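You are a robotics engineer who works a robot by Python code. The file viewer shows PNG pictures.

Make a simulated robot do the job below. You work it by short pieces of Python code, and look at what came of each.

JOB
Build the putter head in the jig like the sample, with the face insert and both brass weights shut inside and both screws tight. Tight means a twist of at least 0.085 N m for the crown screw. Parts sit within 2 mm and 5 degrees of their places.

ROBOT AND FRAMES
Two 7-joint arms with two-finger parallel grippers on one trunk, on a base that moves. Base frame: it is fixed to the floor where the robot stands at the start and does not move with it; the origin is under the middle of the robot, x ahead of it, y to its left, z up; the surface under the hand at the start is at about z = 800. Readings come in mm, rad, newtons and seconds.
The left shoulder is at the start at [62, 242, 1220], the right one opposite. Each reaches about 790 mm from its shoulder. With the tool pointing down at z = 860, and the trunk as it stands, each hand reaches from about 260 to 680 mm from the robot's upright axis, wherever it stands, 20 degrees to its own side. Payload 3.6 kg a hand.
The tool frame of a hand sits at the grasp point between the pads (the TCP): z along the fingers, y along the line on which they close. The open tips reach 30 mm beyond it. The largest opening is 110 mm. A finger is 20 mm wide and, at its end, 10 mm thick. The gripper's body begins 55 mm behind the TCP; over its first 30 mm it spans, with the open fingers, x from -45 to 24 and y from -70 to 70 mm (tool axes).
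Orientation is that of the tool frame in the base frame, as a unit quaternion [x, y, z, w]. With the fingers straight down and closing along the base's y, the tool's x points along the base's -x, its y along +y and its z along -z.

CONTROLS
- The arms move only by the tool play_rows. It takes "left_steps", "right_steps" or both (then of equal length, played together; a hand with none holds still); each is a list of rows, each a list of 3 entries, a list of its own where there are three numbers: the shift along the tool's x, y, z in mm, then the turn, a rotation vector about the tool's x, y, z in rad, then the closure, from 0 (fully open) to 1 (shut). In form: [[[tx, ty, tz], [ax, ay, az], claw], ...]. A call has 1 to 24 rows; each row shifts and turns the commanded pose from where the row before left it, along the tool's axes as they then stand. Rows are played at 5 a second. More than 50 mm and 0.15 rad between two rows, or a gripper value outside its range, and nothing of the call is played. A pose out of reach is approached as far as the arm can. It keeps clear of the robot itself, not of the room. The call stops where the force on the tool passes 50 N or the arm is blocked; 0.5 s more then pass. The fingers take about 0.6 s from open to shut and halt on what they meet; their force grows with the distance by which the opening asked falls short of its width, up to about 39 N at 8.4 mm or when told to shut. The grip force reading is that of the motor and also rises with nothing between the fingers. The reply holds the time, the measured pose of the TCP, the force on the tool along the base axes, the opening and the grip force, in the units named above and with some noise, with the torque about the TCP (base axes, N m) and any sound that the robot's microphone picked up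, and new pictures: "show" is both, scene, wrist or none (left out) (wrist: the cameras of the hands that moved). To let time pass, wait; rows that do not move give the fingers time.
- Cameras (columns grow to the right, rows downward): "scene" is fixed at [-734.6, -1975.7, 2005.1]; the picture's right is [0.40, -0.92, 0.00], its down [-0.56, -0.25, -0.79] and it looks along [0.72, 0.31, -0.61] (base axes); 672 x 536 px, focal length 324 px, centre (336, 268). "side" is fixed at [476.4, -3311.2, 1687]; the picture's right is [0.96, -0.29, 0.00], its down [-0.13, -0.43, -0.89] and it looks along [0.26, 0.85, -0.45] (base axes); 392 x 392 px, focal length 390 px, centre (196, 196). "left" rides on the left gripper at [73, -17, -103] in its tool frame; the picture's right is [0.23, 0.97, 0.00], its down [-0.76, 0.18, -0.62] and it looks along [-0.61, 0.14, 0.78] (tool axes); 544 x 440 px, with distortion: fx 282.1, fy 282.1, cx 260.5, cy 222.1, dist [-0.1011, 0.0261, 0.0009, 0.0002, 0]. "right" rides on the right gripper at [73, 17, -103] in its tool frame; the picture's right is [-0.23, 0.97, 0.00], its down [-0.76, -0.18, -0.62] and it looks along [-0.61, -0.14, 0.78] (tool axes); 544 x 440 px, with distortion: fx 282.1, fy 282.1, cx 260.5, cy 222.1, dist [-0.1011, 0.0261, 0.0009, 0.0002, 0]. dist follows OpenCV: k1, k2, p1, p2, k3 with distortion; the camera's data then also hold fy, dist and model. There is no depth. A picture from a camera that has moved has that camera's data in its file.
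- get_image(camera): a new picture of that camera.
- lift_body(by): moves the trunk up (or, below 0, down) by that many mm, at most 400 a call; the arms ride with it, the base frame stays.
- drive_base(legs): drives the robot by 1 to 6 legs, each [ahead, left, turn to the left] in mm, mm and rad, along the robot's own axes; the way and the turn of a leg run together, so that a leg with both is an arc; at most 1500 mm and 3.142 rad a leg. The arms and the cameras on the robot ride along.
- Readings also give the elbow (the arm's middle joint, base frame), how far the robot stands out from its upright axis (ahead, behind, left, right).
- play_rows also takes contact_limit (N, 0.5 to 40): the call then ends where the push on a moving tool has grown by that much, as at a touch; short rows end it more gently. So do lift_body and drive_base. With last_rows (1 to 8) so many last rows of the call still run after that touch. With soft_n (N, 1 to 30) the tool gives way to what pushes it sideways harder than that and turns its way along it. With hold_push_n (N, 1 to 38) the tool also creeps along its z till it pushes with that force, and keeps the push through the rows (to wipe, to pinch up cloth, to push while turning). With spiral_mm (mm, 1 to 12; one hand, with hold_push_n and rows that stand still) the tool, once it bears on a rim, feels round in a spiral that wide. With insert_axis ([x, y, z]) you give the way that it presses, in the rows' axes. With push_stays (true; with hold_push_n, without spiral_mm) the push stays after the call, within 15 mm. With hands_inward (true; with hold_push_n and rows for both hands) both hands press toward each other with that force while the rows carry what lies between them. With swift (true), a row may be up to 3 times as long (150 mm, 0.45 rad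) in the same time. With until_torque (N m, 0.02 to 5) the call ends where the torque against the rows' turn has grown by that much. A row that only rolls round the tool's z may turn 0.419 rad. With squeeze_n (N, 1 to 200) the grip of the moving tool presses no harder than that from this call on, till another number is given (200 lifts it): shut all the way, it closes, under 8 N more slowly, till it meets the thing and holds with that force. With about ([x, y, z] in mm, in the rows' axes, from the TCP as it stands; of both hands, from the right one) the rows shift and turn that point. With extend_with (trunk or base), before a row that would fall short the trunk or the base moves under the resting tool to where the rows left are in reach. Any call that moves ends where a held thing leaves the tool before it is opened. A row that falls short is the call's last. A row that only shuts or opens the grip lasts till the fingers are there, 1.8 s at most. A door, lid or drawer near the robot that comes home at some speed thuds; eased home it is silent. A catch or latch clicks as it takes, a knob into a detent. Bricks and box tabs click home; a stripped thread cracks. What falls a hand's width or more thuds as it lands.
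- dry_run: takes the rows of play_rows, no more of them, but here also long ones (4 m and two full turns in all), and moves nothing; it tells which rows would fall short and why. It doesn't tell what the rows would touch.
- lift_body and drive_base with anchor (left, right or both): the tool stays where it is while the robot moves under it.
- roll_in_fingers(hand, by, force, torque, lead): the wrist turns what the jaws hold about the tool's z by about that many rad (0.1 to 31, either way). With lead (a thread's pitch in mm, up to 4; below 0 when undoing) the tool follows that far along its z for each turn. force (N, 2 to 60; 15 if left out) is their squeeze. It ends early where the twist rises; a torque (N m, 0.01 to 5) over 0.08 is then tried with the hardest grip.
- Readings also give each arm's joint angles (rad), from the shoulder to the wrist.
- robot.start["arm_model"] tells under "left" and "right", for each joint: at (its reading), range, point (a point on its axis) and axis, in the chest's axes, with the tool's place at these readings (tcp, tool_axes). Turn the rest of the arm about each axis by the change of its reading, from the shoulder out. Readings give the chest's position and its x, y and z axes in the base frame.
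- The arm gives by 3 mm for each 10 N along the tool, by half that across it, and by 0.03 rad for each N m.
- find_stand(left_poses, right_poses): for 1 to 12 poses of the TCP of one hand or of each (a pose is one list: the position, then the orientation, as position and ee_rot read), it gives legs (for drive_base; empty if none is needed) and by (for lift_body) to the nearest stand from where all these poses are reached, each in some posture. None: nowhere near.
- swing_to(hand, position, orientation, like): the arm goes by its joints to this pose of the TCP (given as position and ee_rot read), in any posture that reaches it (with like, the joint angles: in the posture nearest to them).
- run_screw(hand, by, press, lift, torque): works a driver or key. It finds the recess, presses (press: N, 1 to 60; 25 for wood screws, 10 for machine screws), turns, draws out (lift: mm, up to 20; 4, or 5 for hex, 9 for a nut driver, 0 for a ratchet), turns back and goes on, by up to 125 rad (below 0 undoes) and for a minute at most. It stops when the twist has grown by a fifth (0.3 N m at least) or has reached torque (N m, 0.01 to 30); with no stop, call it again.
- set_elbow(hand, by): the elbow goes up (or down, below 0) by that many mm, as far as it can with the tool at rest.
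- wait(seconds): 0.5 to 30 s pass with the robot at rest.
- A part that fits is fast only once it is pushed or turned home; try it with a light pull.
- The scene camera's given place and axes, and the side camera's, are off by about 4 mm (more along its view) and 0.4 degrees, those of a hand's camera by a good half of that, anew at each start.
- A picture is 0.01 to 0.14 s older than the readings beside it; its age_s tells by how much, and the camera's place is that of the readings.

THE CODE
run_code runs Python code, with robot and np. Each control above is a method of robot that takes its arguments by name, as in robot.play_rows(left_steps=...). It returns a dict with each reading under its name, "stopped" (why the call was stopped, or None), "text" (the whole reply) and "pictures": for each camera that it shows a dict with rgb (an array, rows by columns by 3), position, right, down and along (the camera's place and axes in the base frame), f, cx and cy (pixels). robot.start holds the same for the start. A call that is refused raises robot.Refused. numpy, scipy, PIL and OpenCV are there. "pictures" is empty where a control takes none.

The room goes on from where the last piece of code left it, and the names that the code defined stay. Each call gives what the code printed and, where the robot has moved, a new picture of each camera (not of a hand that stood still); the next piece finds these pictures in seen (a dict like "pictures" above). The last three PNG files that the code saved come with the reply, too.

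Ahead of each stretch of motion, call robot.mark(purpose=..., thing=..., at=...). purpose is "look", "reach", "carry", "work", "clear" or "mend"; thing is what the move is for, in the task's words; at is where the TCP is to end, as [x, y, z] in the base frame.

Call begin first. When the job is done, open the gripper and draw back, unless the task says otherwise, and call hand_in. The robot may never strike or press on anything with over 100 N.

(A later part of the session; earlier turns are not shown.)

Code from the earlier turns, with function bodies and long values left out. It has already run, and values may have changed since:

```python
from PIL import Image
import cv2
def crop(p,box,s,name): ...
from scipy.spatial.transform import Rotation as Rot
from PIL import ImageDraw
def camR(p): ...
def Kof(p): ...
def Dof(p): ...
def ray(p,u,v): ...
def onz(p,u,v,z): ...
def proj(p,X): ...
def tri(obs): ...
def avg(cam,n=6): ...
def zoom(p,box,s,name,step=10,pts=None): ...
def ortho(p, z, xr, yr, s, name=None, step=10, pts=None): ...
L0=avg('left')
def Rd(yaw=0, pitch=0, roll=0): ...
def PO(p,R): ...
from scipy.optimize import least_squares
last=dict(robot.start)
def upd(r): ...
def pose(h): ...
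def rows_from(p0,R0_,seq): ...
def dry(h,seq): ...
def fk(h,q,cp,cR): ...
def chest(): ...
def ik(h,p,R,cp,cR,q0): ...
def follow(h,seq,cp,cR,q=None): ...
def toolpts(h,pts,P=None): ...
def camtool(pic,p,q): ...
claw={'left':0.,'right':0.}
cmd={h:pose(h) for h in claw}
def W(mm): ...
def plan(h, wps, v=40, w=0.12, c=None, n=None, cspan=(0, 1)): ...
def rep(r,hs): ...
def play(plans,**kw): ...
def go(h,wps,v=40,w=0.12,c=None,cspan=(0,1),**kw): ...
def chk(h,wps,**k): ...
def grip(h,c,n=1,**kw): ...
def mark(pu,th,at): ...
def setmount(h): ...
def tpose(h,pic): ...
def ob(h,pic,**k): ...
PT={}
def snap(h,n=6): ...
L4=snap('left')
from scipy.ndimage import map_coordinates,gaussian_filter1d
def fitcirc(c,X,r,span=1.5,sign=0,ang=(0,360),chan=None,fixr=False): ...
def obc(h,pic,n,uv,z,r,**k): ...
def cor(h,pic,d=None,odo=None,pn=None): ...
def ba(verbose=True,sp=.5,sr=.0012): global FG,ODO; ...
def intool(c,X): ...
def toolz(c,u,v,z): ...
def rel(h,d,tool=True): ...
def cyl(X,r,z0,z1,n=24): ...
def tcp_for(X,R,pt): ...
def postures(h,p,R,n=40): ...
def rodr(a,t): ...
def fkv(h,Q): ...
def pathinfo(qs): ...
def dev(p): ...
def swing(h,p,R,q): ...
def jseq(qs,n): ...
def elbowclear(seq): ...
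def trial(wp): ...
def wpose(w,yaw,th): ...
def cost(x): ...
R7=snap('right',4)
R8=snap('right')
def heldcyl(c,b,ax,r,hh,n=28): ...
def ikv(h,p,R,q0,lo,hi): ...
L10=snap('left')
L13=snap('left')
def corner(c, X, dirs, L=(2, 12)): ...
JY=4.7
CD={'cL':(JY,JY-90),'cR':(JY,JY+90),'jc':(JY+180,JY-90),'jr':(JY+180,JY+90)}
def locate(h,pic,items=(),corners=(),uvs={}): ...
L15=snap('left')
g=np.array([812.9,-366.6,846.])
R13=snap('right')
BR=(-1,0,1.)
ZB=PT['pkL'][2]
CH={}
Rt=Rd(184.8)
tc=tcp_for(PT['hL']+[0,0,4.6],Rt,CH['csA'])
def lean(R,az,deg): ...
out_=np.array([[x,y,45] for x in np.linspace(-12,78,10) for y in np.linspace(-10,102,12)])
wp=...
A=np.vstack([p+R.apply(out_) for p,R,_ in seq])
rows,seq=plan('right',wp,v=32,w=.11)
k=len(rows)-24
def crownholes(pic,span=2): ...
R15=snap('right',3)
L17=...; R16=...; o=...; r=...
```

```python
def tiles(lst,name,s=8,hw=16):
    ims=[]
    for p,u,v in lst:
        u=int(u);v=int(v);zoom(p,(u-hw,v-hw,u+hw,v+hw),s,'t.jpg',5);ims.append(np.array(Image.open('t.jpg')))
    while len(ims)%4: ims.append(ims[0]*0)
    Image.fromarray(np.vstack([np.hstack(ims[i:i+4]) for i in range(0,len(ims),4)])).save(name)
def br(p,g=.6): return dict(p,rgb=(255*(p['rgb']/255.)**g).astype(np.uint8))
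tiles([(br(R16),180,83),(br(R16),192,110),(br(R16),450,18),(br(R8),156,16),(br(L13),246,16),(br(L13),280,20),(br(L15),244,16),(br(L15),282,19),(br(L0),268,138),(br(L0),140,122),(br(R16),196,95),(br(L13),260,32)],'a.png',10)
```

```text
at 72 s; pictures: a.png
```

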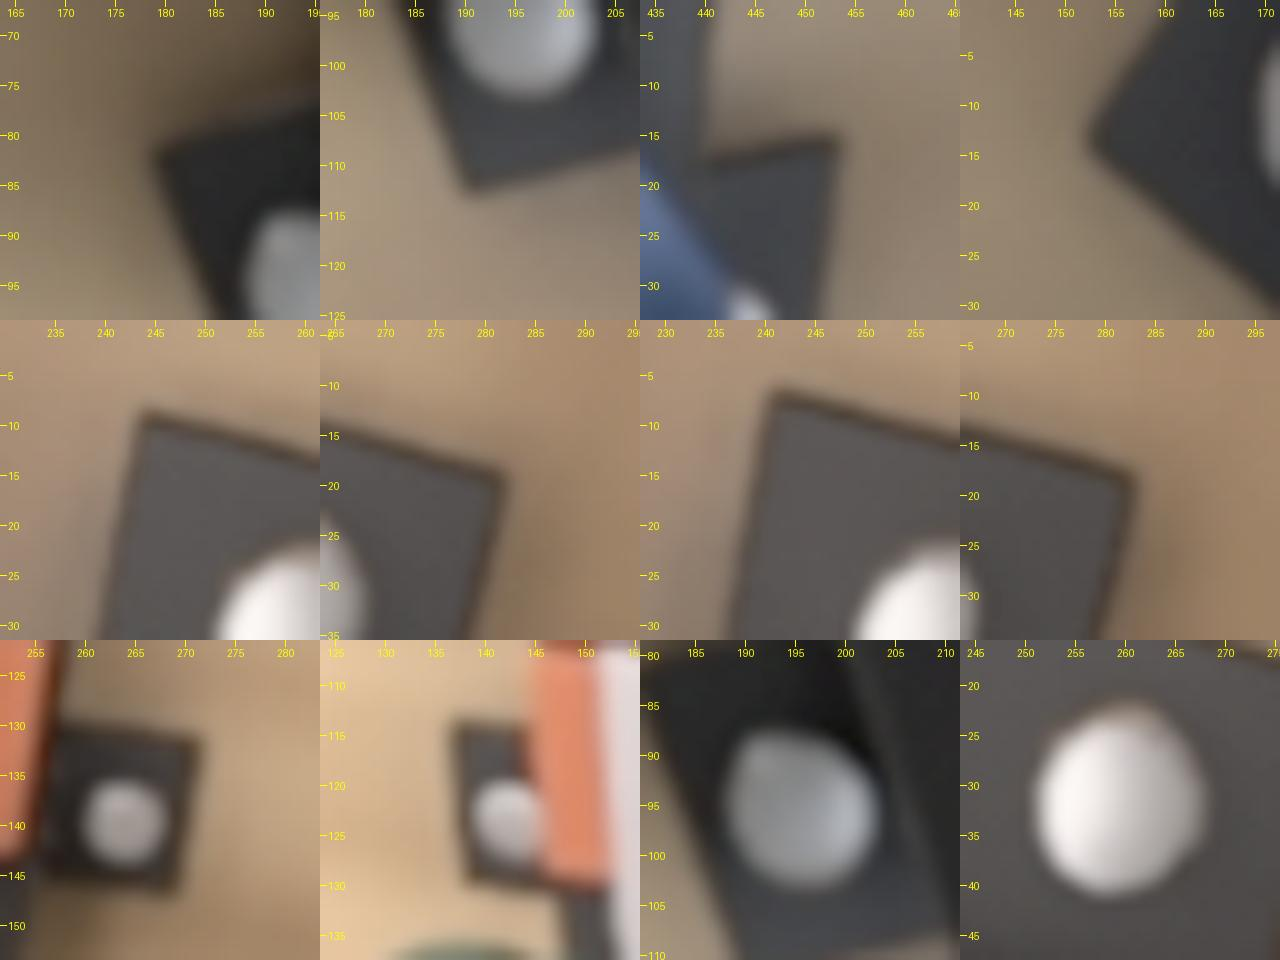

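```python
ob('right',R16,ear=(178.7,82),ear2=(190,113.2),ear3=(453.6,15.8));ob('right',R8,ear3=(152,14.5))
ob('left',L13,ear=(282.3,19.8),ear2=(243.2,9.7),jc=(353,86.7));ob('left',L15,ear=(283.2,19),ear2=(240.2,7.7));ob('left',L0,ear2=(271.9,131.7),ear3=(137.7,130.2))
for pic in (L13,L15):
    c=cor('left',pic);obc('left',pic,'hL',proj(c,PT['hL'])[0],ZB,3,sign=1)
    for n in('cL','cR'): ob('left',pic,**{n:proj(c,corner(c,PT[n],CD[n]))[0]})
ba(['ear','ear2','ear3','hL','hR','cL','cR','pkL','pkR','csA'],sp=.8);ZB=PT['pkL'][2]
J=Rot.from_euler('z',JY,degrees=True);JO=(PT['hL']+PT['hR'])/2
def outline(c,O,z,angs,r0,span,chan,sign):
    g=c['rgb'].astype(float)@np.array(chan);res=[]
    for a,r_ in zip(angs,r0):
        rr=np.linspace(r_-span,r_+span,121);pr=0
        for da in(-1,0,1):
            t=np.radians(a+da+JY);Q=np.c_[O[0]+rr*np.cos(t),O[1]+rr*np.sin(t),0*rr+z];pr=pr+map_coordinates(g,proj(c,Q)[:,::-1].T,order=3)
        res.append(rr[np.argmax(sign*gaussian_filter1d(pr,3,order=1,mode='nearest'))])
    return np.array(res)
an=np.arange(25,71,5)
r4=outline(cor('left',L4),JO,ZB,an,an*0+62,6,(1,1,1),-1);print(r4.round(2))
c=cor('right',R16);r16=outline(c,JO,ZB,an,r4,2.5,(1,0,0),-1);print((r16-r4).round(2))
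print('tcp',c['tcp'][0]-cmd['right'][0])
for n in CH: CH[n]=CH[n]+[-.15,0,0]
for a,b in(('csA','hL'),('csB','hR')): print(a,(PT[b]-c['tcp'][0]-c['tcp'][1].apply(CH[a])).round(2))
pts=[[JO[0]+r_*np.cos(np.radians(a+JY)),JO[1]+r_*np.sin(np.radians(a+JY)),ZB] for a,r_ in zip(an,r4)]
zoom(br(c),(215,0,315,110),9,'a.png',pts=pts)
```

```text
hL [207.02 150.94] [479.67 144.8  850.36] 3.15 0.0
hL [200.52 163.7 ] [479.55 145.11 850.36] 3.13 0.01
L [-0.08  1.71  0.37] [-0.05 -0.04 -0.25] R [-2.36  0.23  0.82] [-0.11 -0.2   0.08] fing [-0.39  0.6  -0.22] odo [-8.1450e-01  1.2099e+00 -6.0000e-04] cost 119.6 210 sd [0.36 0.31 0.69] [0.4  0.3  0.68]
{'L0': [-0.1, 0.1, 1.0], 'L1': [0.0, -0.4, 0.1], 'L4': [0.5, -1.1, 0.6], 'L5': [-0.3, -0.8, 0.3], 'R8': [-0.6, 0.3, -0.8], 'R7': [0.0, -0.6, -0.5], 'L8': [0.2, -0.4, 0.3], 'L13': [-1.3, 0.6, -0.8], 'R16': [-0.1, -0.8, 0.6], 'L15': [0.1, 1.8, 0.0], 'L2': [-0.0, 0.3, -0.2], 'L3': [0.7, -0.1, 0.0], 'R1': [0.5, 0.1, 0.2], 'R2': [-0.2, 1.2, 0.6], 'R12': [0.1, -0.4, 0.5], 'R13': [-0.3, 0.1, -0.5], 'R3': [-0.3, -0.7, -0.3], 'R4': [0.2, -0.2, -0.5], 'L10': [-0.3, 0.5, 0.1], 'L11': [1.2, 0.8, -0.8]}
pkR [513.3 103.6 850.4] [0.3 0.3 0.7] [0.1, 0.1, 0.2, 0.1, 0.1, 0.2, 0.3]
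pkL [509.7 147.3 850.5] [0.3 0.3 0.7] [0.2, 0.1, 0.1, 0.0, 0.1, 0.3]
ear [501.5 218.1 803.9] [0.3 0.4 1.1] [0.4, 0.1, 0.2, 0.4, 0.3, 0.2]
hL [479.8 144.9 850.5] [0.3 0.3 0.7] [0.3, 0.3, 0.1, 0.2, 0.2, 0.0, 0.4, 0.3]
hR [483.4 101.1 850.5] [0.3 0.4 0.7] [0.3, 0.1, 0.1]
cL [453.3 176.5 850.4] [0.3 0.3 0.7] [0.4, 0.3, 0.2, 0.5, 0.2, 0.3]
cR [462.3  65.1 850.5] [0.3 0.4 0.7] [0.2, 0.2, 1.0, 0.4, 0.3]
csA [ 799.3 -343.1  804.7] [0.6 0.4 1.1] [0.1, 0.1, 0.3, 0.3]
ear2 [478.4 216.  804.2] [0.3 0.4 1.2] [0.5, 0.1, 0.2, 0.1]
ear3 [516.6  32.7 804.9] [0.4 0.5 1. ] [0.1, 0.0, 0.2]
[59.9 60.  59.8 60.2 59.8 59.6 59.7 58.9 58.8 58.1]
[0.92 0.79 0.88 0.62 0.71 0.54 0.25 0.54 0.5  1.04]
tcp [-1.48420656 -0.89771953 -1.41424442]
csA [  1.81   0.81 -23.11]
csB [  2.02   0.63 -23.34]
at 72 s; pictures: a.png
```

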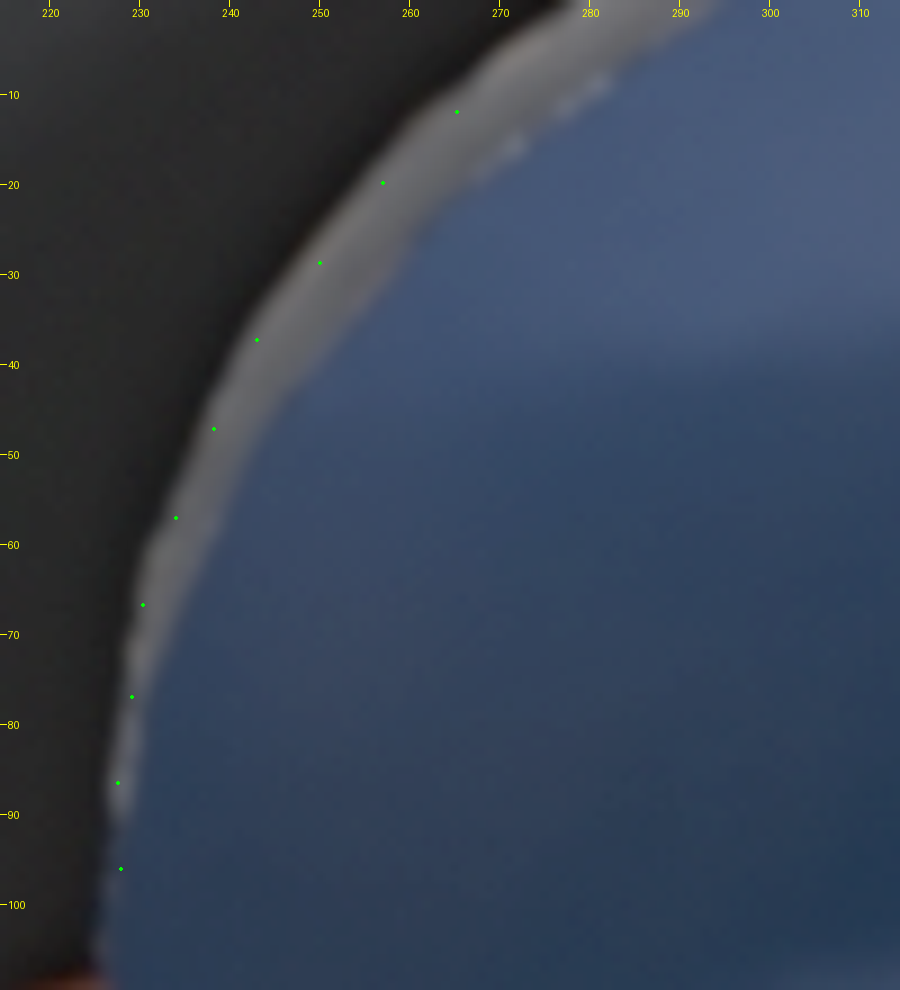

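```python
Rt2=Rot.from_euler('z',.25,degrees=True)*cmd['right'][1]
r=go('right',[(rel('right',[1.9,.8,-8],False),Rt2),(rel('right',[1.9,.8,-13],False),Rt2)],v=4,contact_limit=4)
R17=snap('right')
CD.update(ear=(JY+180,JY-90),ear2=(JY,JY-90),ear3=(JY+180,JY+90))
def track(h,ref,pic,names,hw=7):
    # follow points from a located picture by matching patches
    cr=cor(h,ref);c=cor(h,pic);out={}
    g0=ref['rgb'].astype(float).mean(2);g1=pic['rgb'].astype(float).mean(2)
    for n in names:
        G=np.array([[x,y,0] for x in np.arange(-hw,hw,.5) for y in np.arange(-hw,hw,.5)])*.7+PT[n]
        a=map_coordinates(g0,proj(cr,G)[:,::-1].T,order=1);a=(a-a.mean())/a.std()
        def f(d):
            b=map_coordinates(g1,proj(c,G+[d[0],d[1],0])[:,::-1].T,order=1);return (b-b.mean())/b.std()-a
        d0=min([(x,y) for x in range(-3,4) for y in range(-3,4)],key=lambda d:(f(d)**2).sum())
        s=least_squares(f,np.array(d0,float)+.01,diff_step=None);out[n]=proj(c,PT[n]+[*s.x,0])[0]
    return out
c=locate('right',R17,uvs=track('right',R16,R17,['ear','ear2','ear3']))
for a,b in(('csA','hL'),('csB','hR')): print(a,(PT[b]-c['tcp'][0]-c['tcp'][1].apply(CH[a])).round(2))
print((outline(c,JO,ZB,an,r4,2.5,(1,0,0),-1)-r4).round(2))
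L18=avg('left');zoom(br(R17),(160,0,480,200),4.2,'a.png');zoom(br(L18),(190,160,280,230),12,'b.png')
```

```text
t 73.8 stopped None {"right joints allow a turn about the tool's z of": [0.0, -3.491]}
right p [467.2 168.  901.3] err [ 0.1 -0.8 -1.2] rot err [-0.01  0.11 -0.01] F [-0.2, 0.0, -0.9] M [0.03, 0.01, -0.01] w 12.6 g 39.2 q [0.822, -0.319, -1.178, 1.438, 2.704, 2.541, 0.435] elb [444.9, -110.1, 1009.1]
tcp by cam [466.21 168.75 900.22] minus cmd [-0.89 -0.03 -2.24] rot err [-0.03  0.06  0.16]
tcp [466.16 167.87 900.56] minus cmd [-0.94 -0.9  -1.9 ] res [-0.1 -0.4  0.2  0.1 -0.   0.3]
csA [-0.83 -0.16 -9.6 ]
csB [-1.06 -0.38 -9.79]
[1.21 0.71 1.12 0.67 0.79 0.83 0.88 1.38 1.17 1.79]
at 74 s; pictures: scene, right, side, a.png, b.png
```

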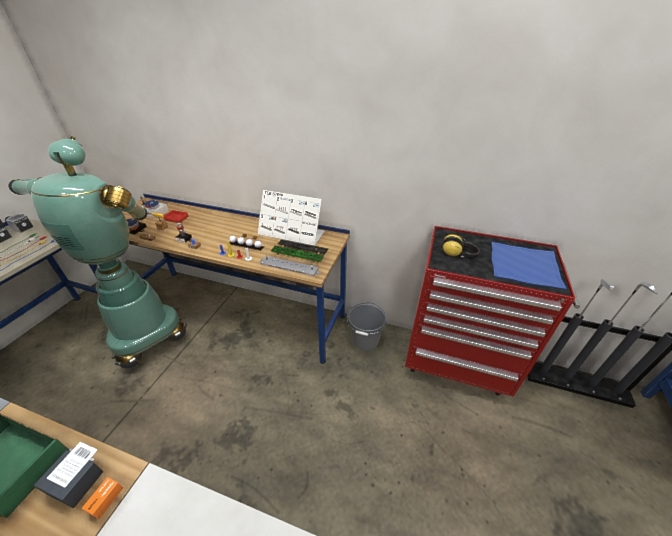

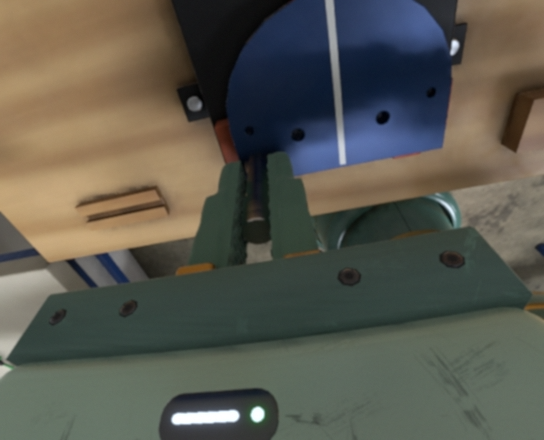

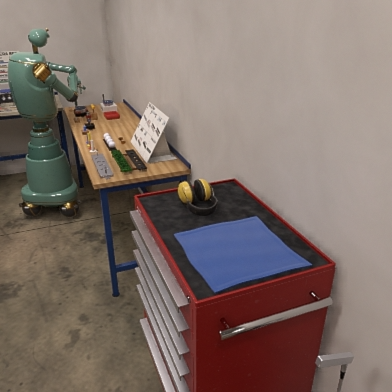

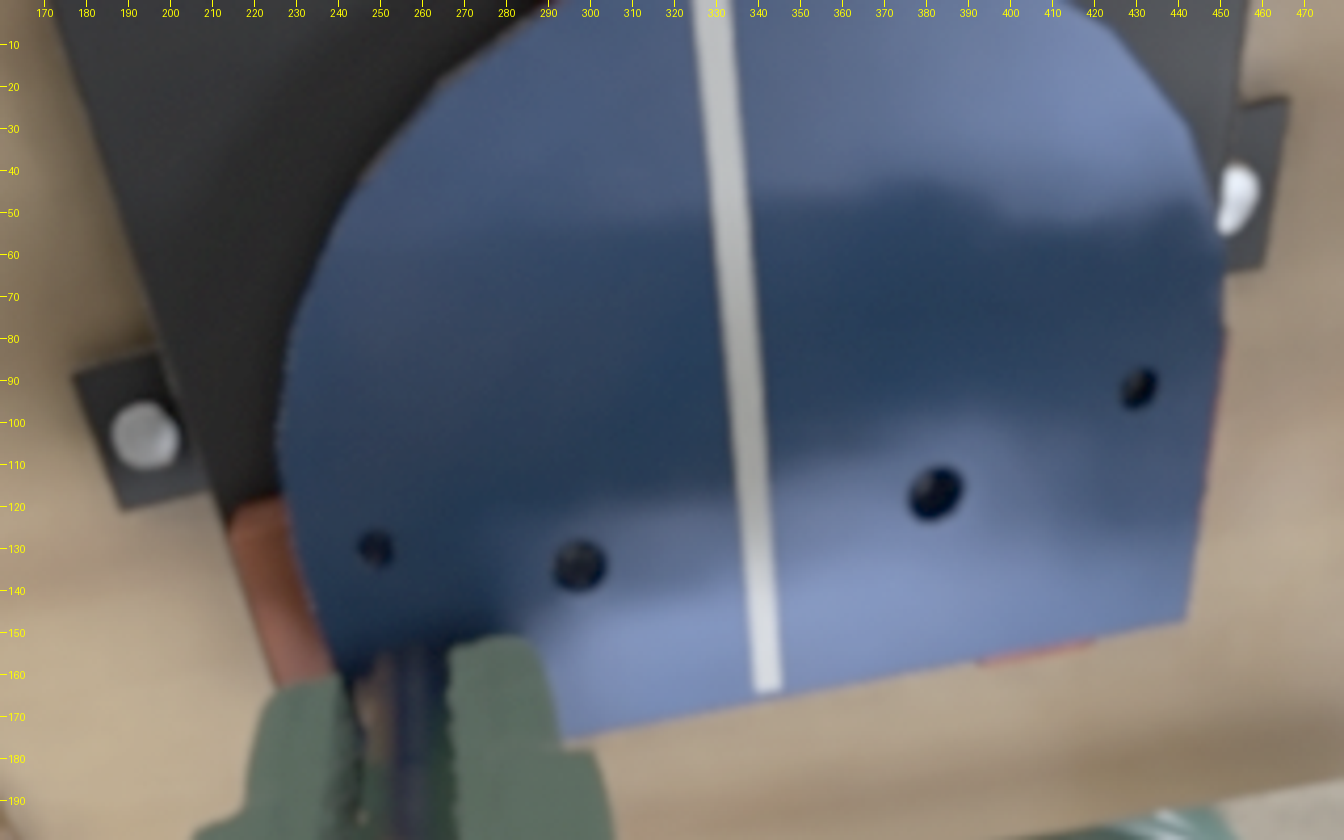

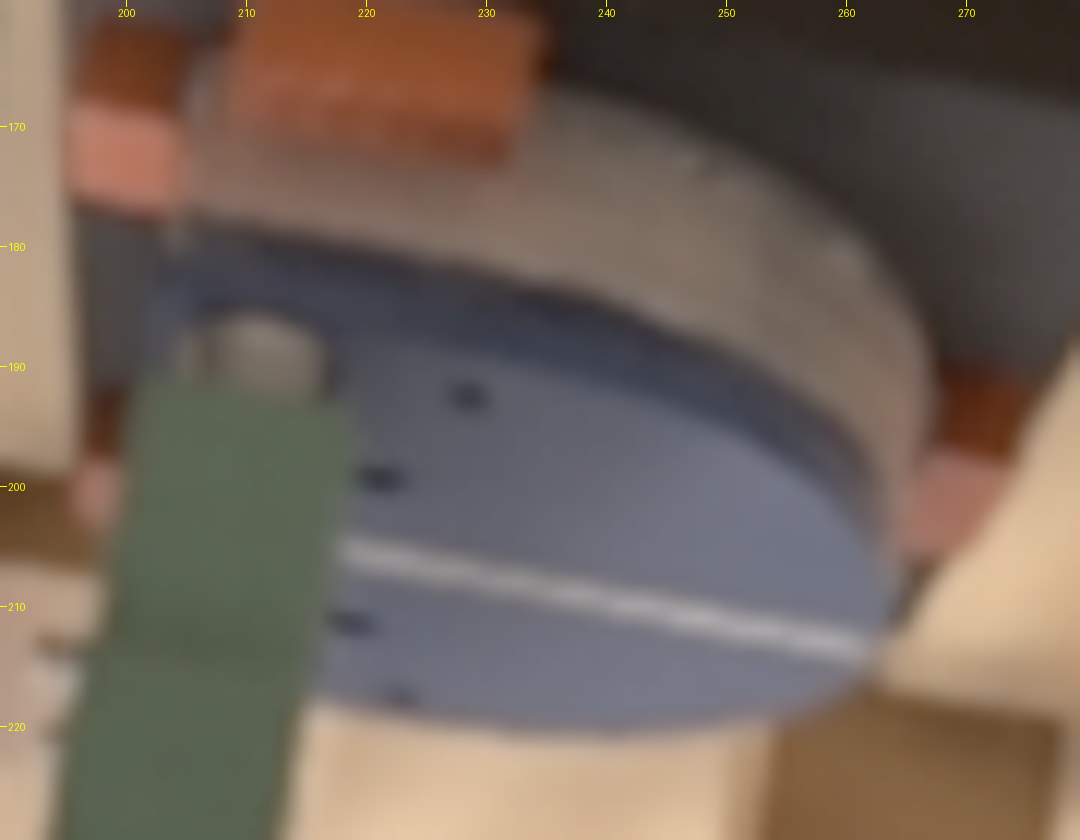

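```python
def blob(p,u,v,hw=3,hv=2):
    g=p['rgb'].astype(float).mean(2)
    for i in range(4):
        U,V=np.meshgrid(u+np.arange(-hw,hw+.1,.25),v+np.arange(-hv,hv+.1,.25));a=map_coordinates(g,[V,U],order=3);w=np.clip((np.percentile(a,70)+a.min())/2-a,0,None);u=(w*U).sum()/w.sum();v=(w*V).sum()/w.sum()
    return np.array([u,v])
cl=cor('left',L17);du=proj(cl,PT['hL'])[0]-blob(L17,222.2,192.1);print(du)
X,_,_=fitcirc(cl,PT['pkL'],8.8,chan=(1,0,-1),sign=-1,span=3);print(proj(cl,PT['pkL'])[0]-proj(cl,X)[0])
pin={'cpA':JO+J.apply([8,46,0]),'cpB':JO+J.apply([8,-46,0]),'csA':PT['hL'],'csB':PT['hR']}
for n,uv in dict(csA=(221.3,199.4),csB=(218.6,211.5),cpA=(228.4,192.6)).items():
    u=blob(L18,*uv)+du;o,d=ray(cl,*u);X=o+d*(pin[n][1]-o[1])/d[1];print(n,(pin[n]-X).round(2), (pin[n]-tri([(cl,*u),(c,*proj(c,c['tcp'][0]+c['tcp'][1].apply(CH[n]))[0])])[0]).round(2))
```

```text
[-0.57641242  0.07852297]
[-0.31932028  0.13527087]
csA [ -0.55   0.   -10.19] [ -0.79  -0.13 -10.16]
csB [  0.1   -0.   -10.28] [ -0.48  -0.21 -10.01]
cpA [  0.29   0.   -10.12] [-0.18  0.18 -9.89]
at 74 s; pictures: none, as the robot has not moved
```

```python
r=go('right',[(rel('right',[-.6,0,-1],False),None),(rel('right',[-.6,0,-8.5],False),None)],v=1.3,contact_limit=4)
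print(r['text'][:300])
R18=snap('right');c=locate('right',R18,uvs=track('right',R16,R18,['ear','ear2','ear3']))
for a,b in(('csA','hL'),('csB','hR')): print(a,(PT[b]-c['tcp'][0]-c['tcp'][1].apply(CH[a])).round(2))
o=crownholes(R18)
L19=avg('left');zoom(br(R18),(160,0,480,200),4.2,'a.png');zoom(br(L19),(190,160,280,230),12,'b.png')
```

```text
t 75.4 stopped stopped in row 5 (right hand): the force on the tool changed by as much as was asked; the commanded pose now lies on the row's line, as far along as the tool got {"right joints allow a turn about the tool's z of": [0.0, -3.491], 'stopped in row 5 (right hand)': "the force on the tool changed by as much as was asked; the commanded pose now lies on the row's line, as far along as the tool got"}
right p [465.6 167.5 899. ] err [-0.9 -1.3  5. ] rot err [ 0.    0.   -0.01] F [1.2, -0.4, 0.3] M [0.06, -0.05, -0.01] w 12.6 g 38.7 q [0.815, -0.319, -1.178, 1.436, 2.698, 2.536, 0.435] elb [439.2, -109.3, 1007.1]
t: 75.4
left_position: [479.8, 360.9, 955.7]
left_ee_rot: [0.65, 0.708, -0.186, 0.203]
left_wrist_force: [0.1, -0.1, -0.1]
left_moment: [-0.02, 0.0, -0.01]
left_width: 71.2
left_grasp_force: 0.0
left_joint angles: [0.7, 1.407, -0.822, 1.936, 2.313, -1.438, -0.897]
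left_elbow: [193.9, 525.1, 1170.4]

tcp by cam [464.83 168.57 899.85] minus cmd [-0.77  1.07  0.85] rot err [ 0.06 -0.    0.12]
tcp [465.59 167.97 899.07] minus cmd [-0.01  0.47  0.07] res [-0.1 -0.5  0.1  0.1  0.   0.3]
csA [-0.29 -0.32 -8.09]
csB [-0.48 -0.53 -8.21]
cpA [-0.17 -0.31  0.  ] 2.2 0.07
csA [-0.05 -0.03  0.  ] 3.34 0.13
csB [-0.17  0.21 -0.  ] 3.24 0.13
cpB [ 0.29 -0.31  0.  ] 2.18 0.11
at 75 s; pictures: scene, side, a.png, b.png
```

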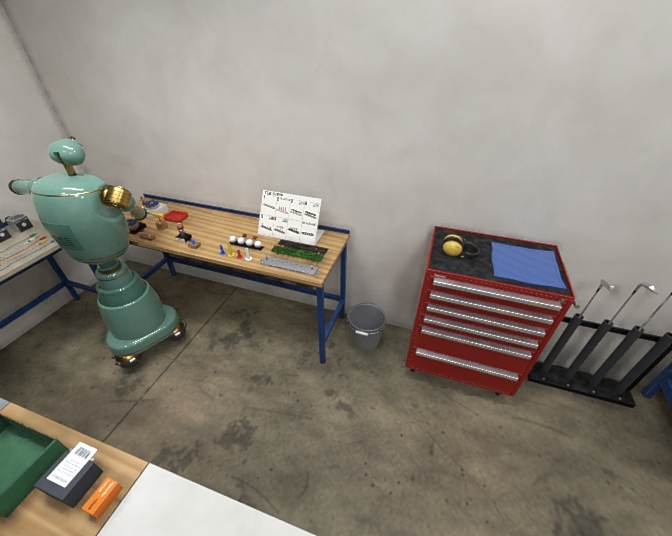

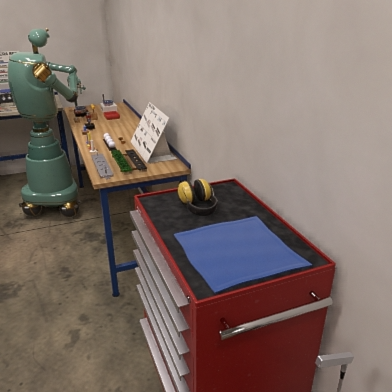

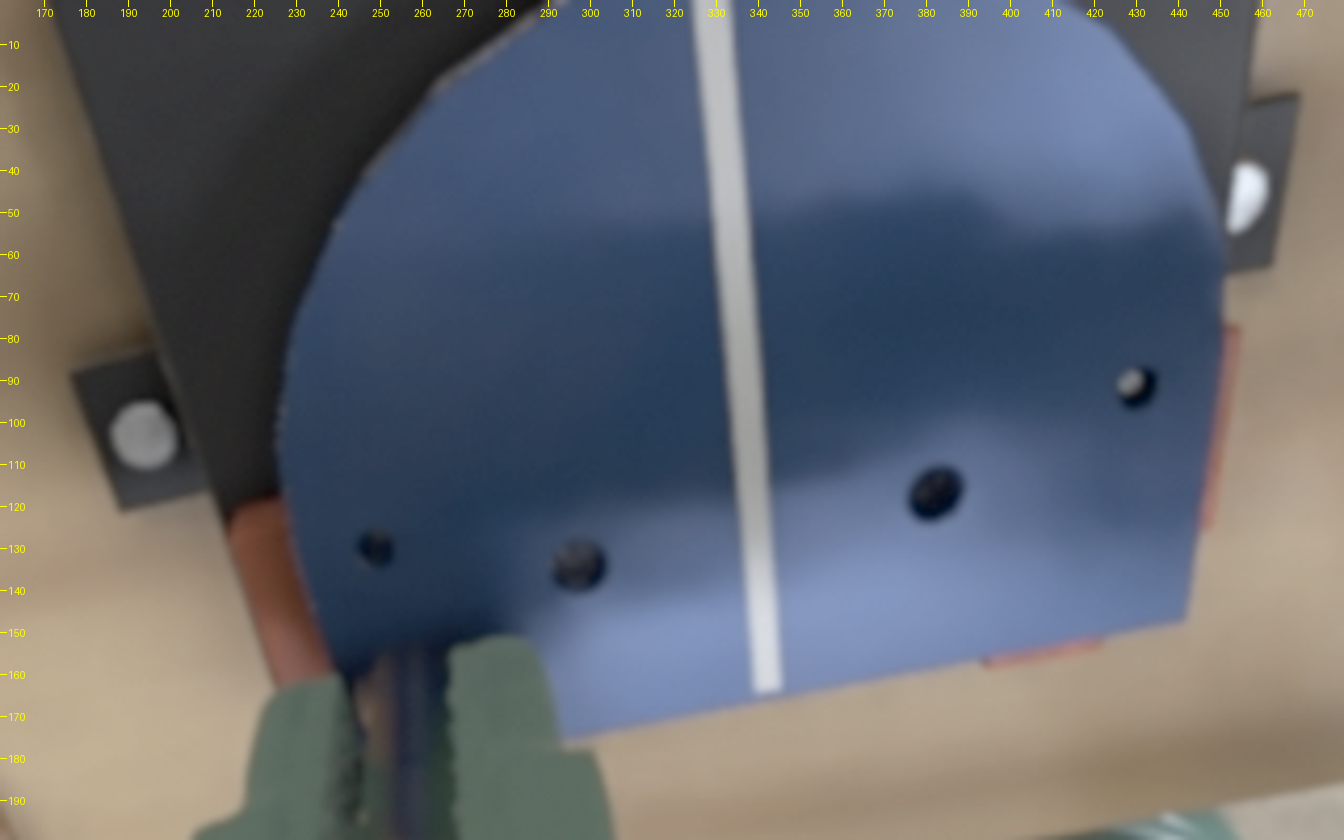

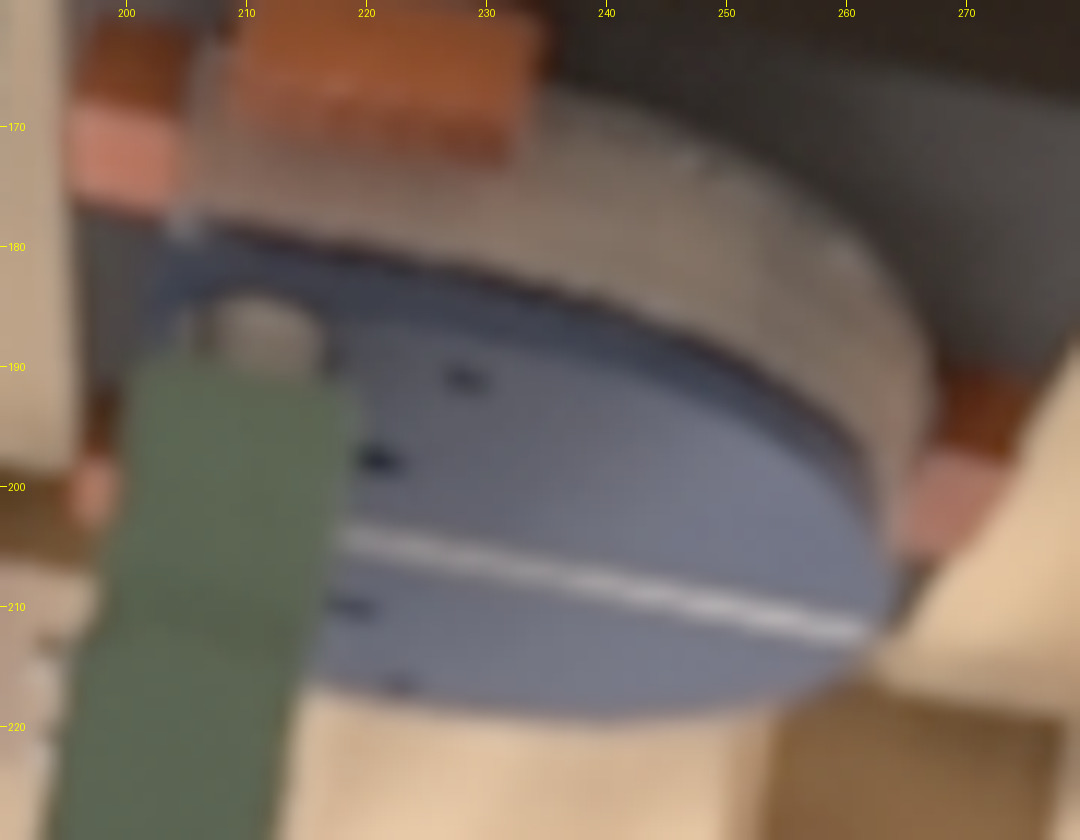

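```python
def wall(c,P0,P1,z0,z1,s=12):
    L=np.linalg.norm(P1[:2]-P0[:2]);t=np.arange(0,L,1/s)/L;zs=np.arange(z1,z0,-1/s)
    T,Z=np.meshgrid(t,zs);Q=np.c_[P0[0]+T.ravel()*(P1[0]-P0[0]),P0[1]+T.ravel()*(P1[1]-P0[1]),Z.ravel()];uv=proj(c,Q).astype(np.float32)
    im=Image.fromarray(cv2.remap(c['rgb'],uv[:,0].reshape(T.shape),uv[:,1].reshape(T.shape),cv2.INTER_CUBIC));d=ImageDraw.Draw(im)
    for z in range(int(z0)+1,int(z1),2): d.line([(0,(z1-z)*s),(10,(z1-z)*s)],fill=(255,255,0));d.text((12,(z1-z)*s-5),str(z),fill=(255,255,0))
    return np.array(im)
P0=PT['cL']+J.apply([15,0,0]);P1=PT['cL']+J.apply([40,0,0])
Image.fromarray(np.hstack([wall(br(cor('left',p)),P0,P1,839,885,16) for p in (L17,L18,L19)])).save('a.png')
tiles([(br(p,.5),u,v) for p in(R13,R17,R18) for u,v in[(250,130),(298,134),(382,117),(431,92)]],'b.png',14,11)
print(last['right_wrist_force'],last['right_moment'])
```

```text
[1.2, -0.4, 0.3] [0.06, -0.05, -0.01]
at 75 s; pictures: a.png, b.png
```

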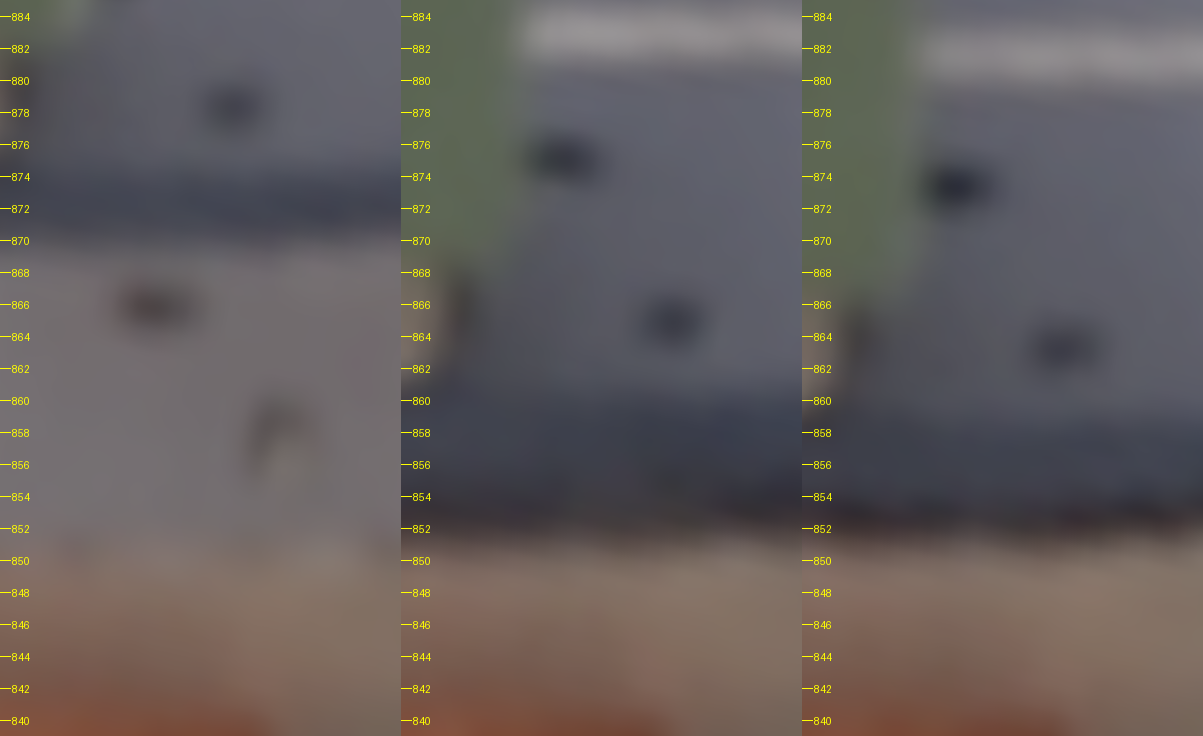

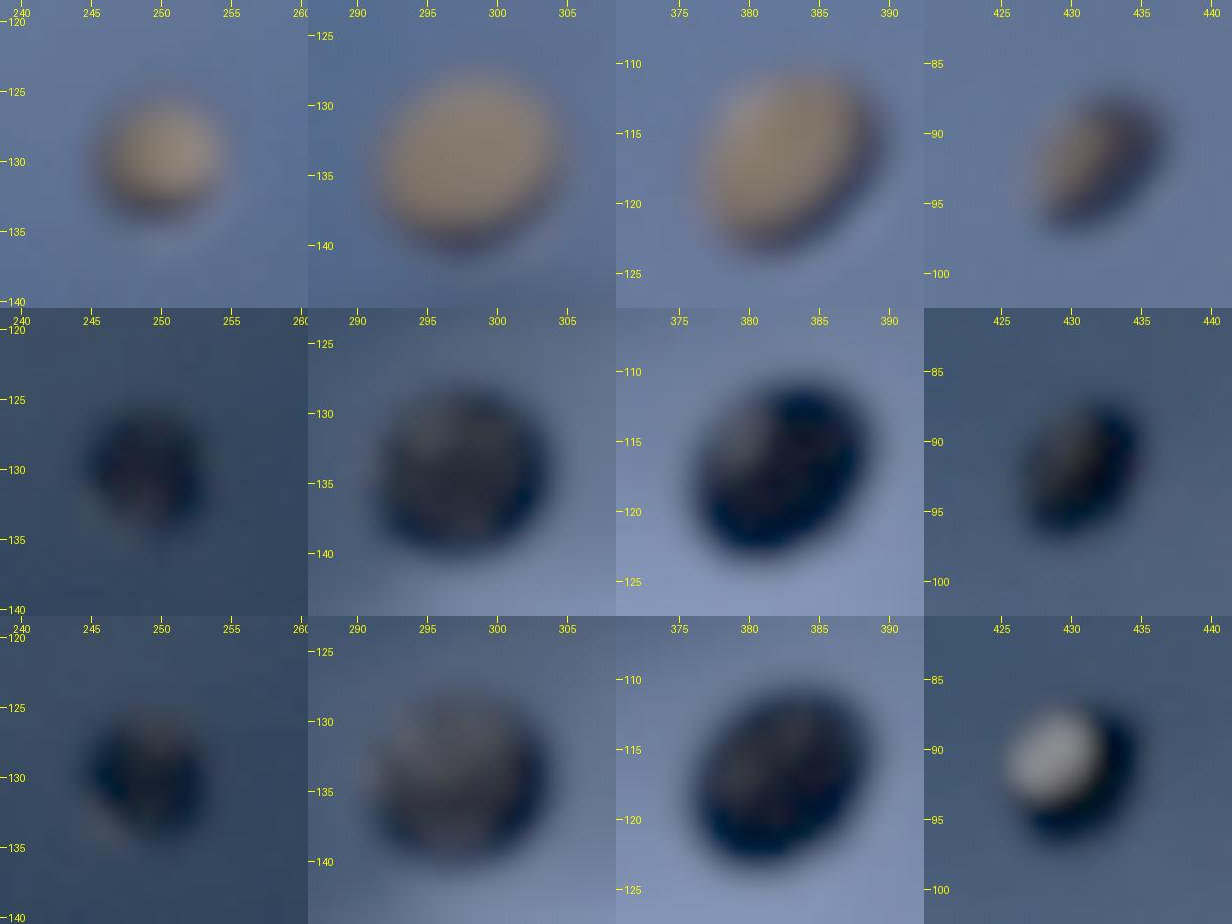

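```python
cmd['right']=(np.array([466.5,168.8,899.]),cmd['right'][1])
def play(plans,**kw):
    N=max(len(v[0]) for v in plans.values());start={h:cmd[h] for h in plans}
    for h,(rows,seq) in plans.items():
        while len(rows)<N: rows.append([[0,0,0],[0,0,0],rows[-1][2]]);seq.append(seq[-1])
    k=int(np.ceil(N/24));m=int(np.ceil(N/k))
    for i in range(0,N,m):
        r=upd(robot.play_rows(**{h+'_steps':v[0][i:i+m] for h,v in plans.items()},**kw))
        for h,(rows,seq) in plans.items():
            e=seq[min(i+m,N)-1];cmd[h]=(np.array(e[0]),e[1]);claw[h]=e[2]
        if r['stopped']: break
    if r['stopped']:
        for h,(rows,seq) in plans.items():
            p,R=pose(h)
            if "row's line" in r['stopped']:
                Q=np.array([start[h][0]]+[s[0] for s in seq]);Q=np.vstack([np.linspace(a,b,40) for a,b in zip(Q[:-1],Q[1:])]);p=Q[np.argmin(np.linalg.norm(Q-p,axis=1))]
            cmd[h]=(p,cmd[h][1] if (R*cmd[h][1].inv()).magnitude()<.02 else R)
    rep(r,plans);return r
mark('work','crown',[466,167.5,895])
r=go('right',[(rel('right',[.3,-.55,0],False),None),(rel('right',[.3,-.55,-6],False),None)],v=1.,contact_limit=6)
R19=snap('right');c=locate('right',R19,uvs=track('right',R16,R19,['ear','ear2','ear3']))
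for a,b in(('csA','hL'),('csB','hR')): print(a,(PT[b]-c['tcp'][0]-c['tcp'][1].apply(CH[a])).round(2))
L20=avg('left')
Image.fromarray(np.hstack([wall(br(cor('left',p)),P0,P1,839,885,16) for p in (L19,L20)])).save('a.png')
tiles([(br(p,.5),u,v) for p in(R18,R19) for u,v in[(250,130),(298,134),(382,117),(431,92)]],'b.png',14,11)
```

```text
t 77.8 stopped stopped in row 9 (right hand): the force on the tool changed by as much as was asked; the commanded pose now lies on the row's line, as far along as the tool got {"right joints allow a turn about the tool's z of": [0.0, -3.491], 'stopped in row 9 (right hand)': "the force on the tool changed by as much as was asked; the commanded pose now lies on the row's line, as far along as the tool got"}
right p [466.  168.5 896.4] err [-0.8  0.2  0. ] rot err [-0.01  0.11 -0.01] F [0.6, -0.2, -1.8] M [0.02, 0.05, -0.03] w 12.6 g 38.9 q [0.806, -0.321, -1.173, 1.429, 2.693, 2.527, 0.431] elb [437.7, -109.5, 1005.9]
tcp by cam [466.37 168.05 895.86] minus cmd [-0.43 -0.2  -0.52] rot err [-0.12  0.03  0.11]
tcp [465.56 168.25 895.55] minus cmd [-1.24 -0.   -0.84] res [-0.1 -0.3  0.2  0.1 -0.1  0.2]
csA [-0.23 -0.47 -4.62]
csB [-0.43 -0.68 -4.88]
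at 78 s; pictures: scene, right, side, a.png, b.png
```

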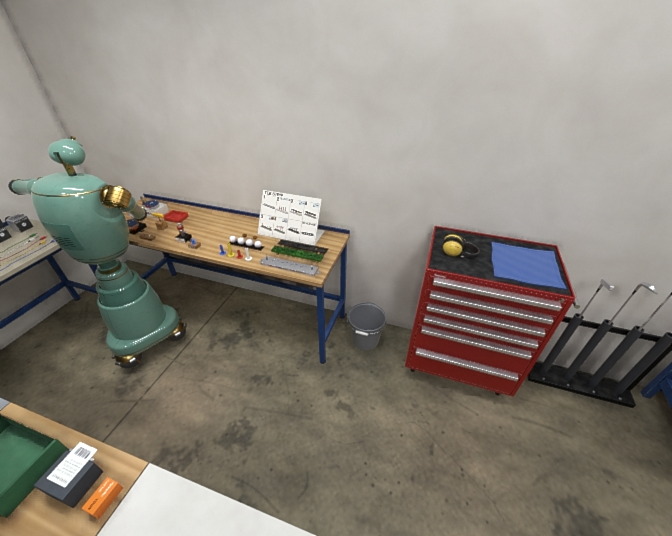

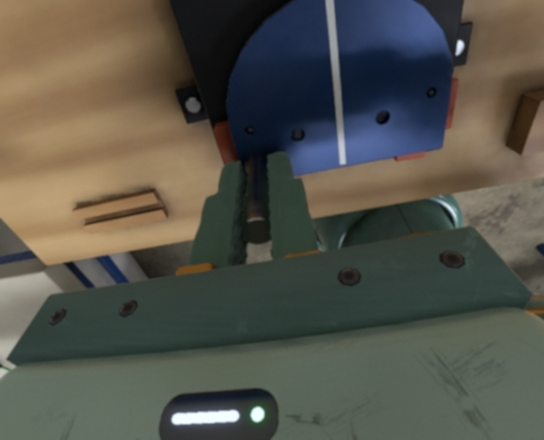

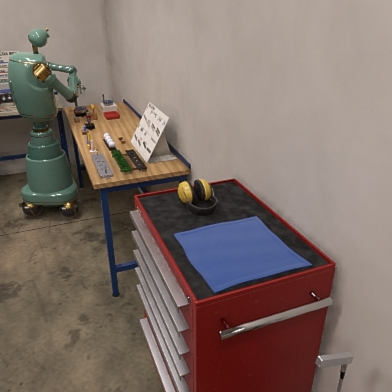

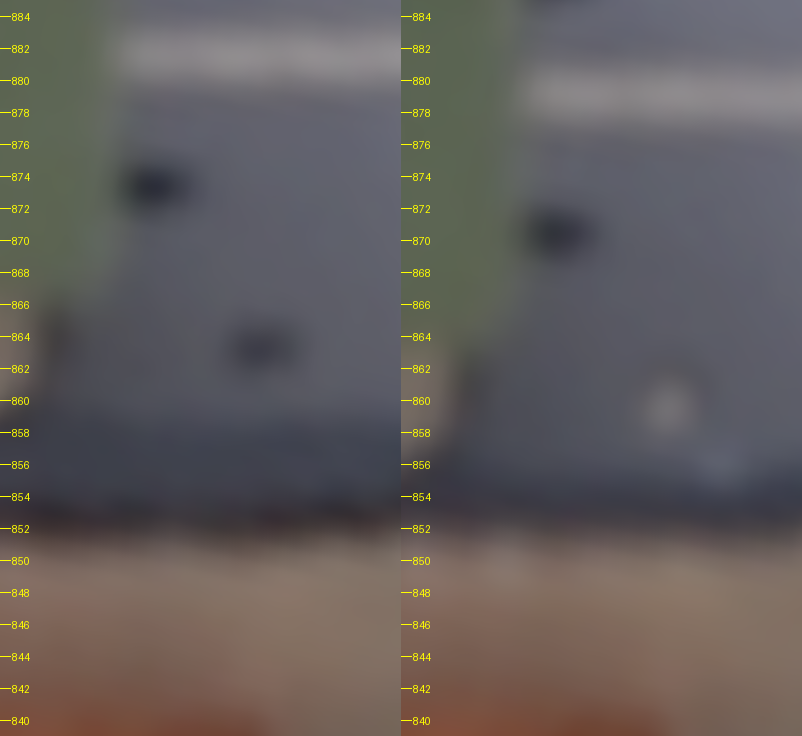

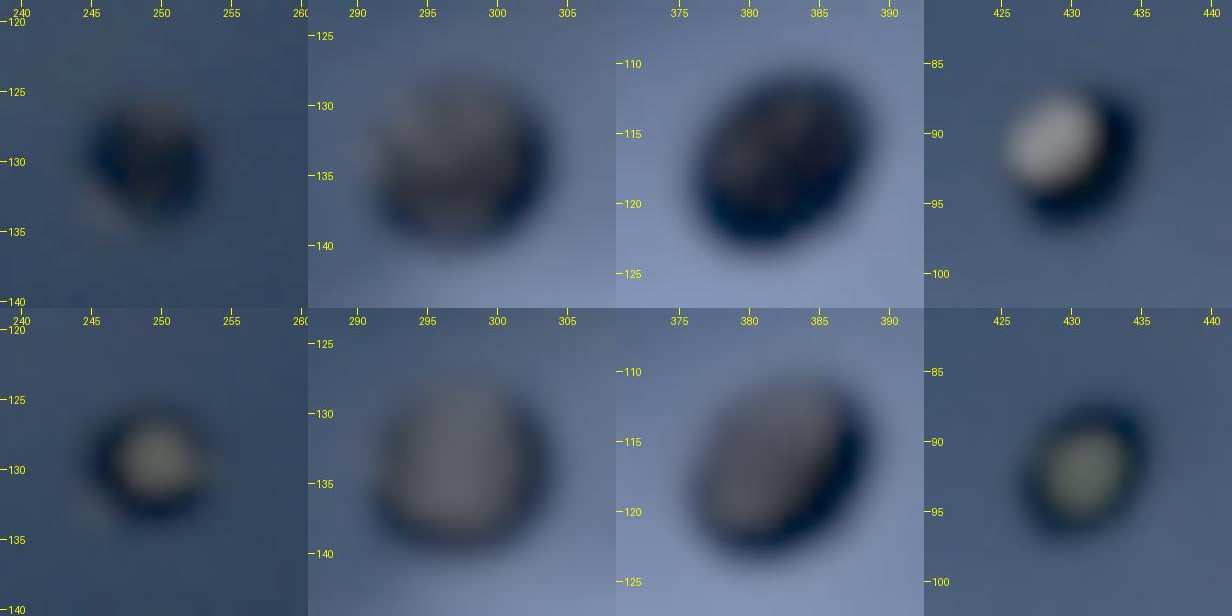

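```python
Rt=cmd['right'][1]
wp=[(rel('right',[3,0,30],False),Rt),(rel('right',[22,2,58],False),lean(Rt,65,4)),([560,135,990],lean(Rd(180),55,11)),([680,25,1010],lean(Rd(165),40,14)),([775,-170,1010],lean(Rd(145),15,12)),([795,-400,1000],lean(Rd(120),-10,10))]
chk('right',wp);print(elbowclear(plan('right',wp)[1]))
mark('clear','crown',wp[-1][0])
r=grip('right',W(40))
R20=snap('right');L21=avg('left')
Image.fromarray(np.hstack([wall(br(cor('left',p)),P0,P1,839,885,16) for p in (L20,L21)])).save('a.png')
tiles([(br(p,.5),u,v) for p in(R19,R20) for u,v in[(250,130),(298,134),(382,117),(431,92)]],'b.png',14,11)
```

```text
right 22 every row is in reach
(119, 986)
t 78.5 stopped None {'left_mean force': [-0.62, 0.02, -0.1], 'right_mean force': [-0.15, -0.12, -0.09], "right joints allow a turn about the tool's z of": [0.0, -3.491]}
right p [467.  166.9 896.1] err [ 0.2 -1.3 -0.3] rot err [-0.01  0.23 -0.01] F [-0.3, -0.8, -0.1] M [-0.01, 0.05, 0.02] w 39.5 g 0.0 q [0.806, -0.318, -1.173, 1.429, 2.695, 2.525, 0.431] elb [438.9, -108.9, 1003.2]
tcp by cam [465.04 167.69 895.95] minus cmd [-1.76 -0.56 -0.44] rot err [-0.02  0.16  0.13]
at 78 s; pictures: scene, right, side, a.png, b.png
```

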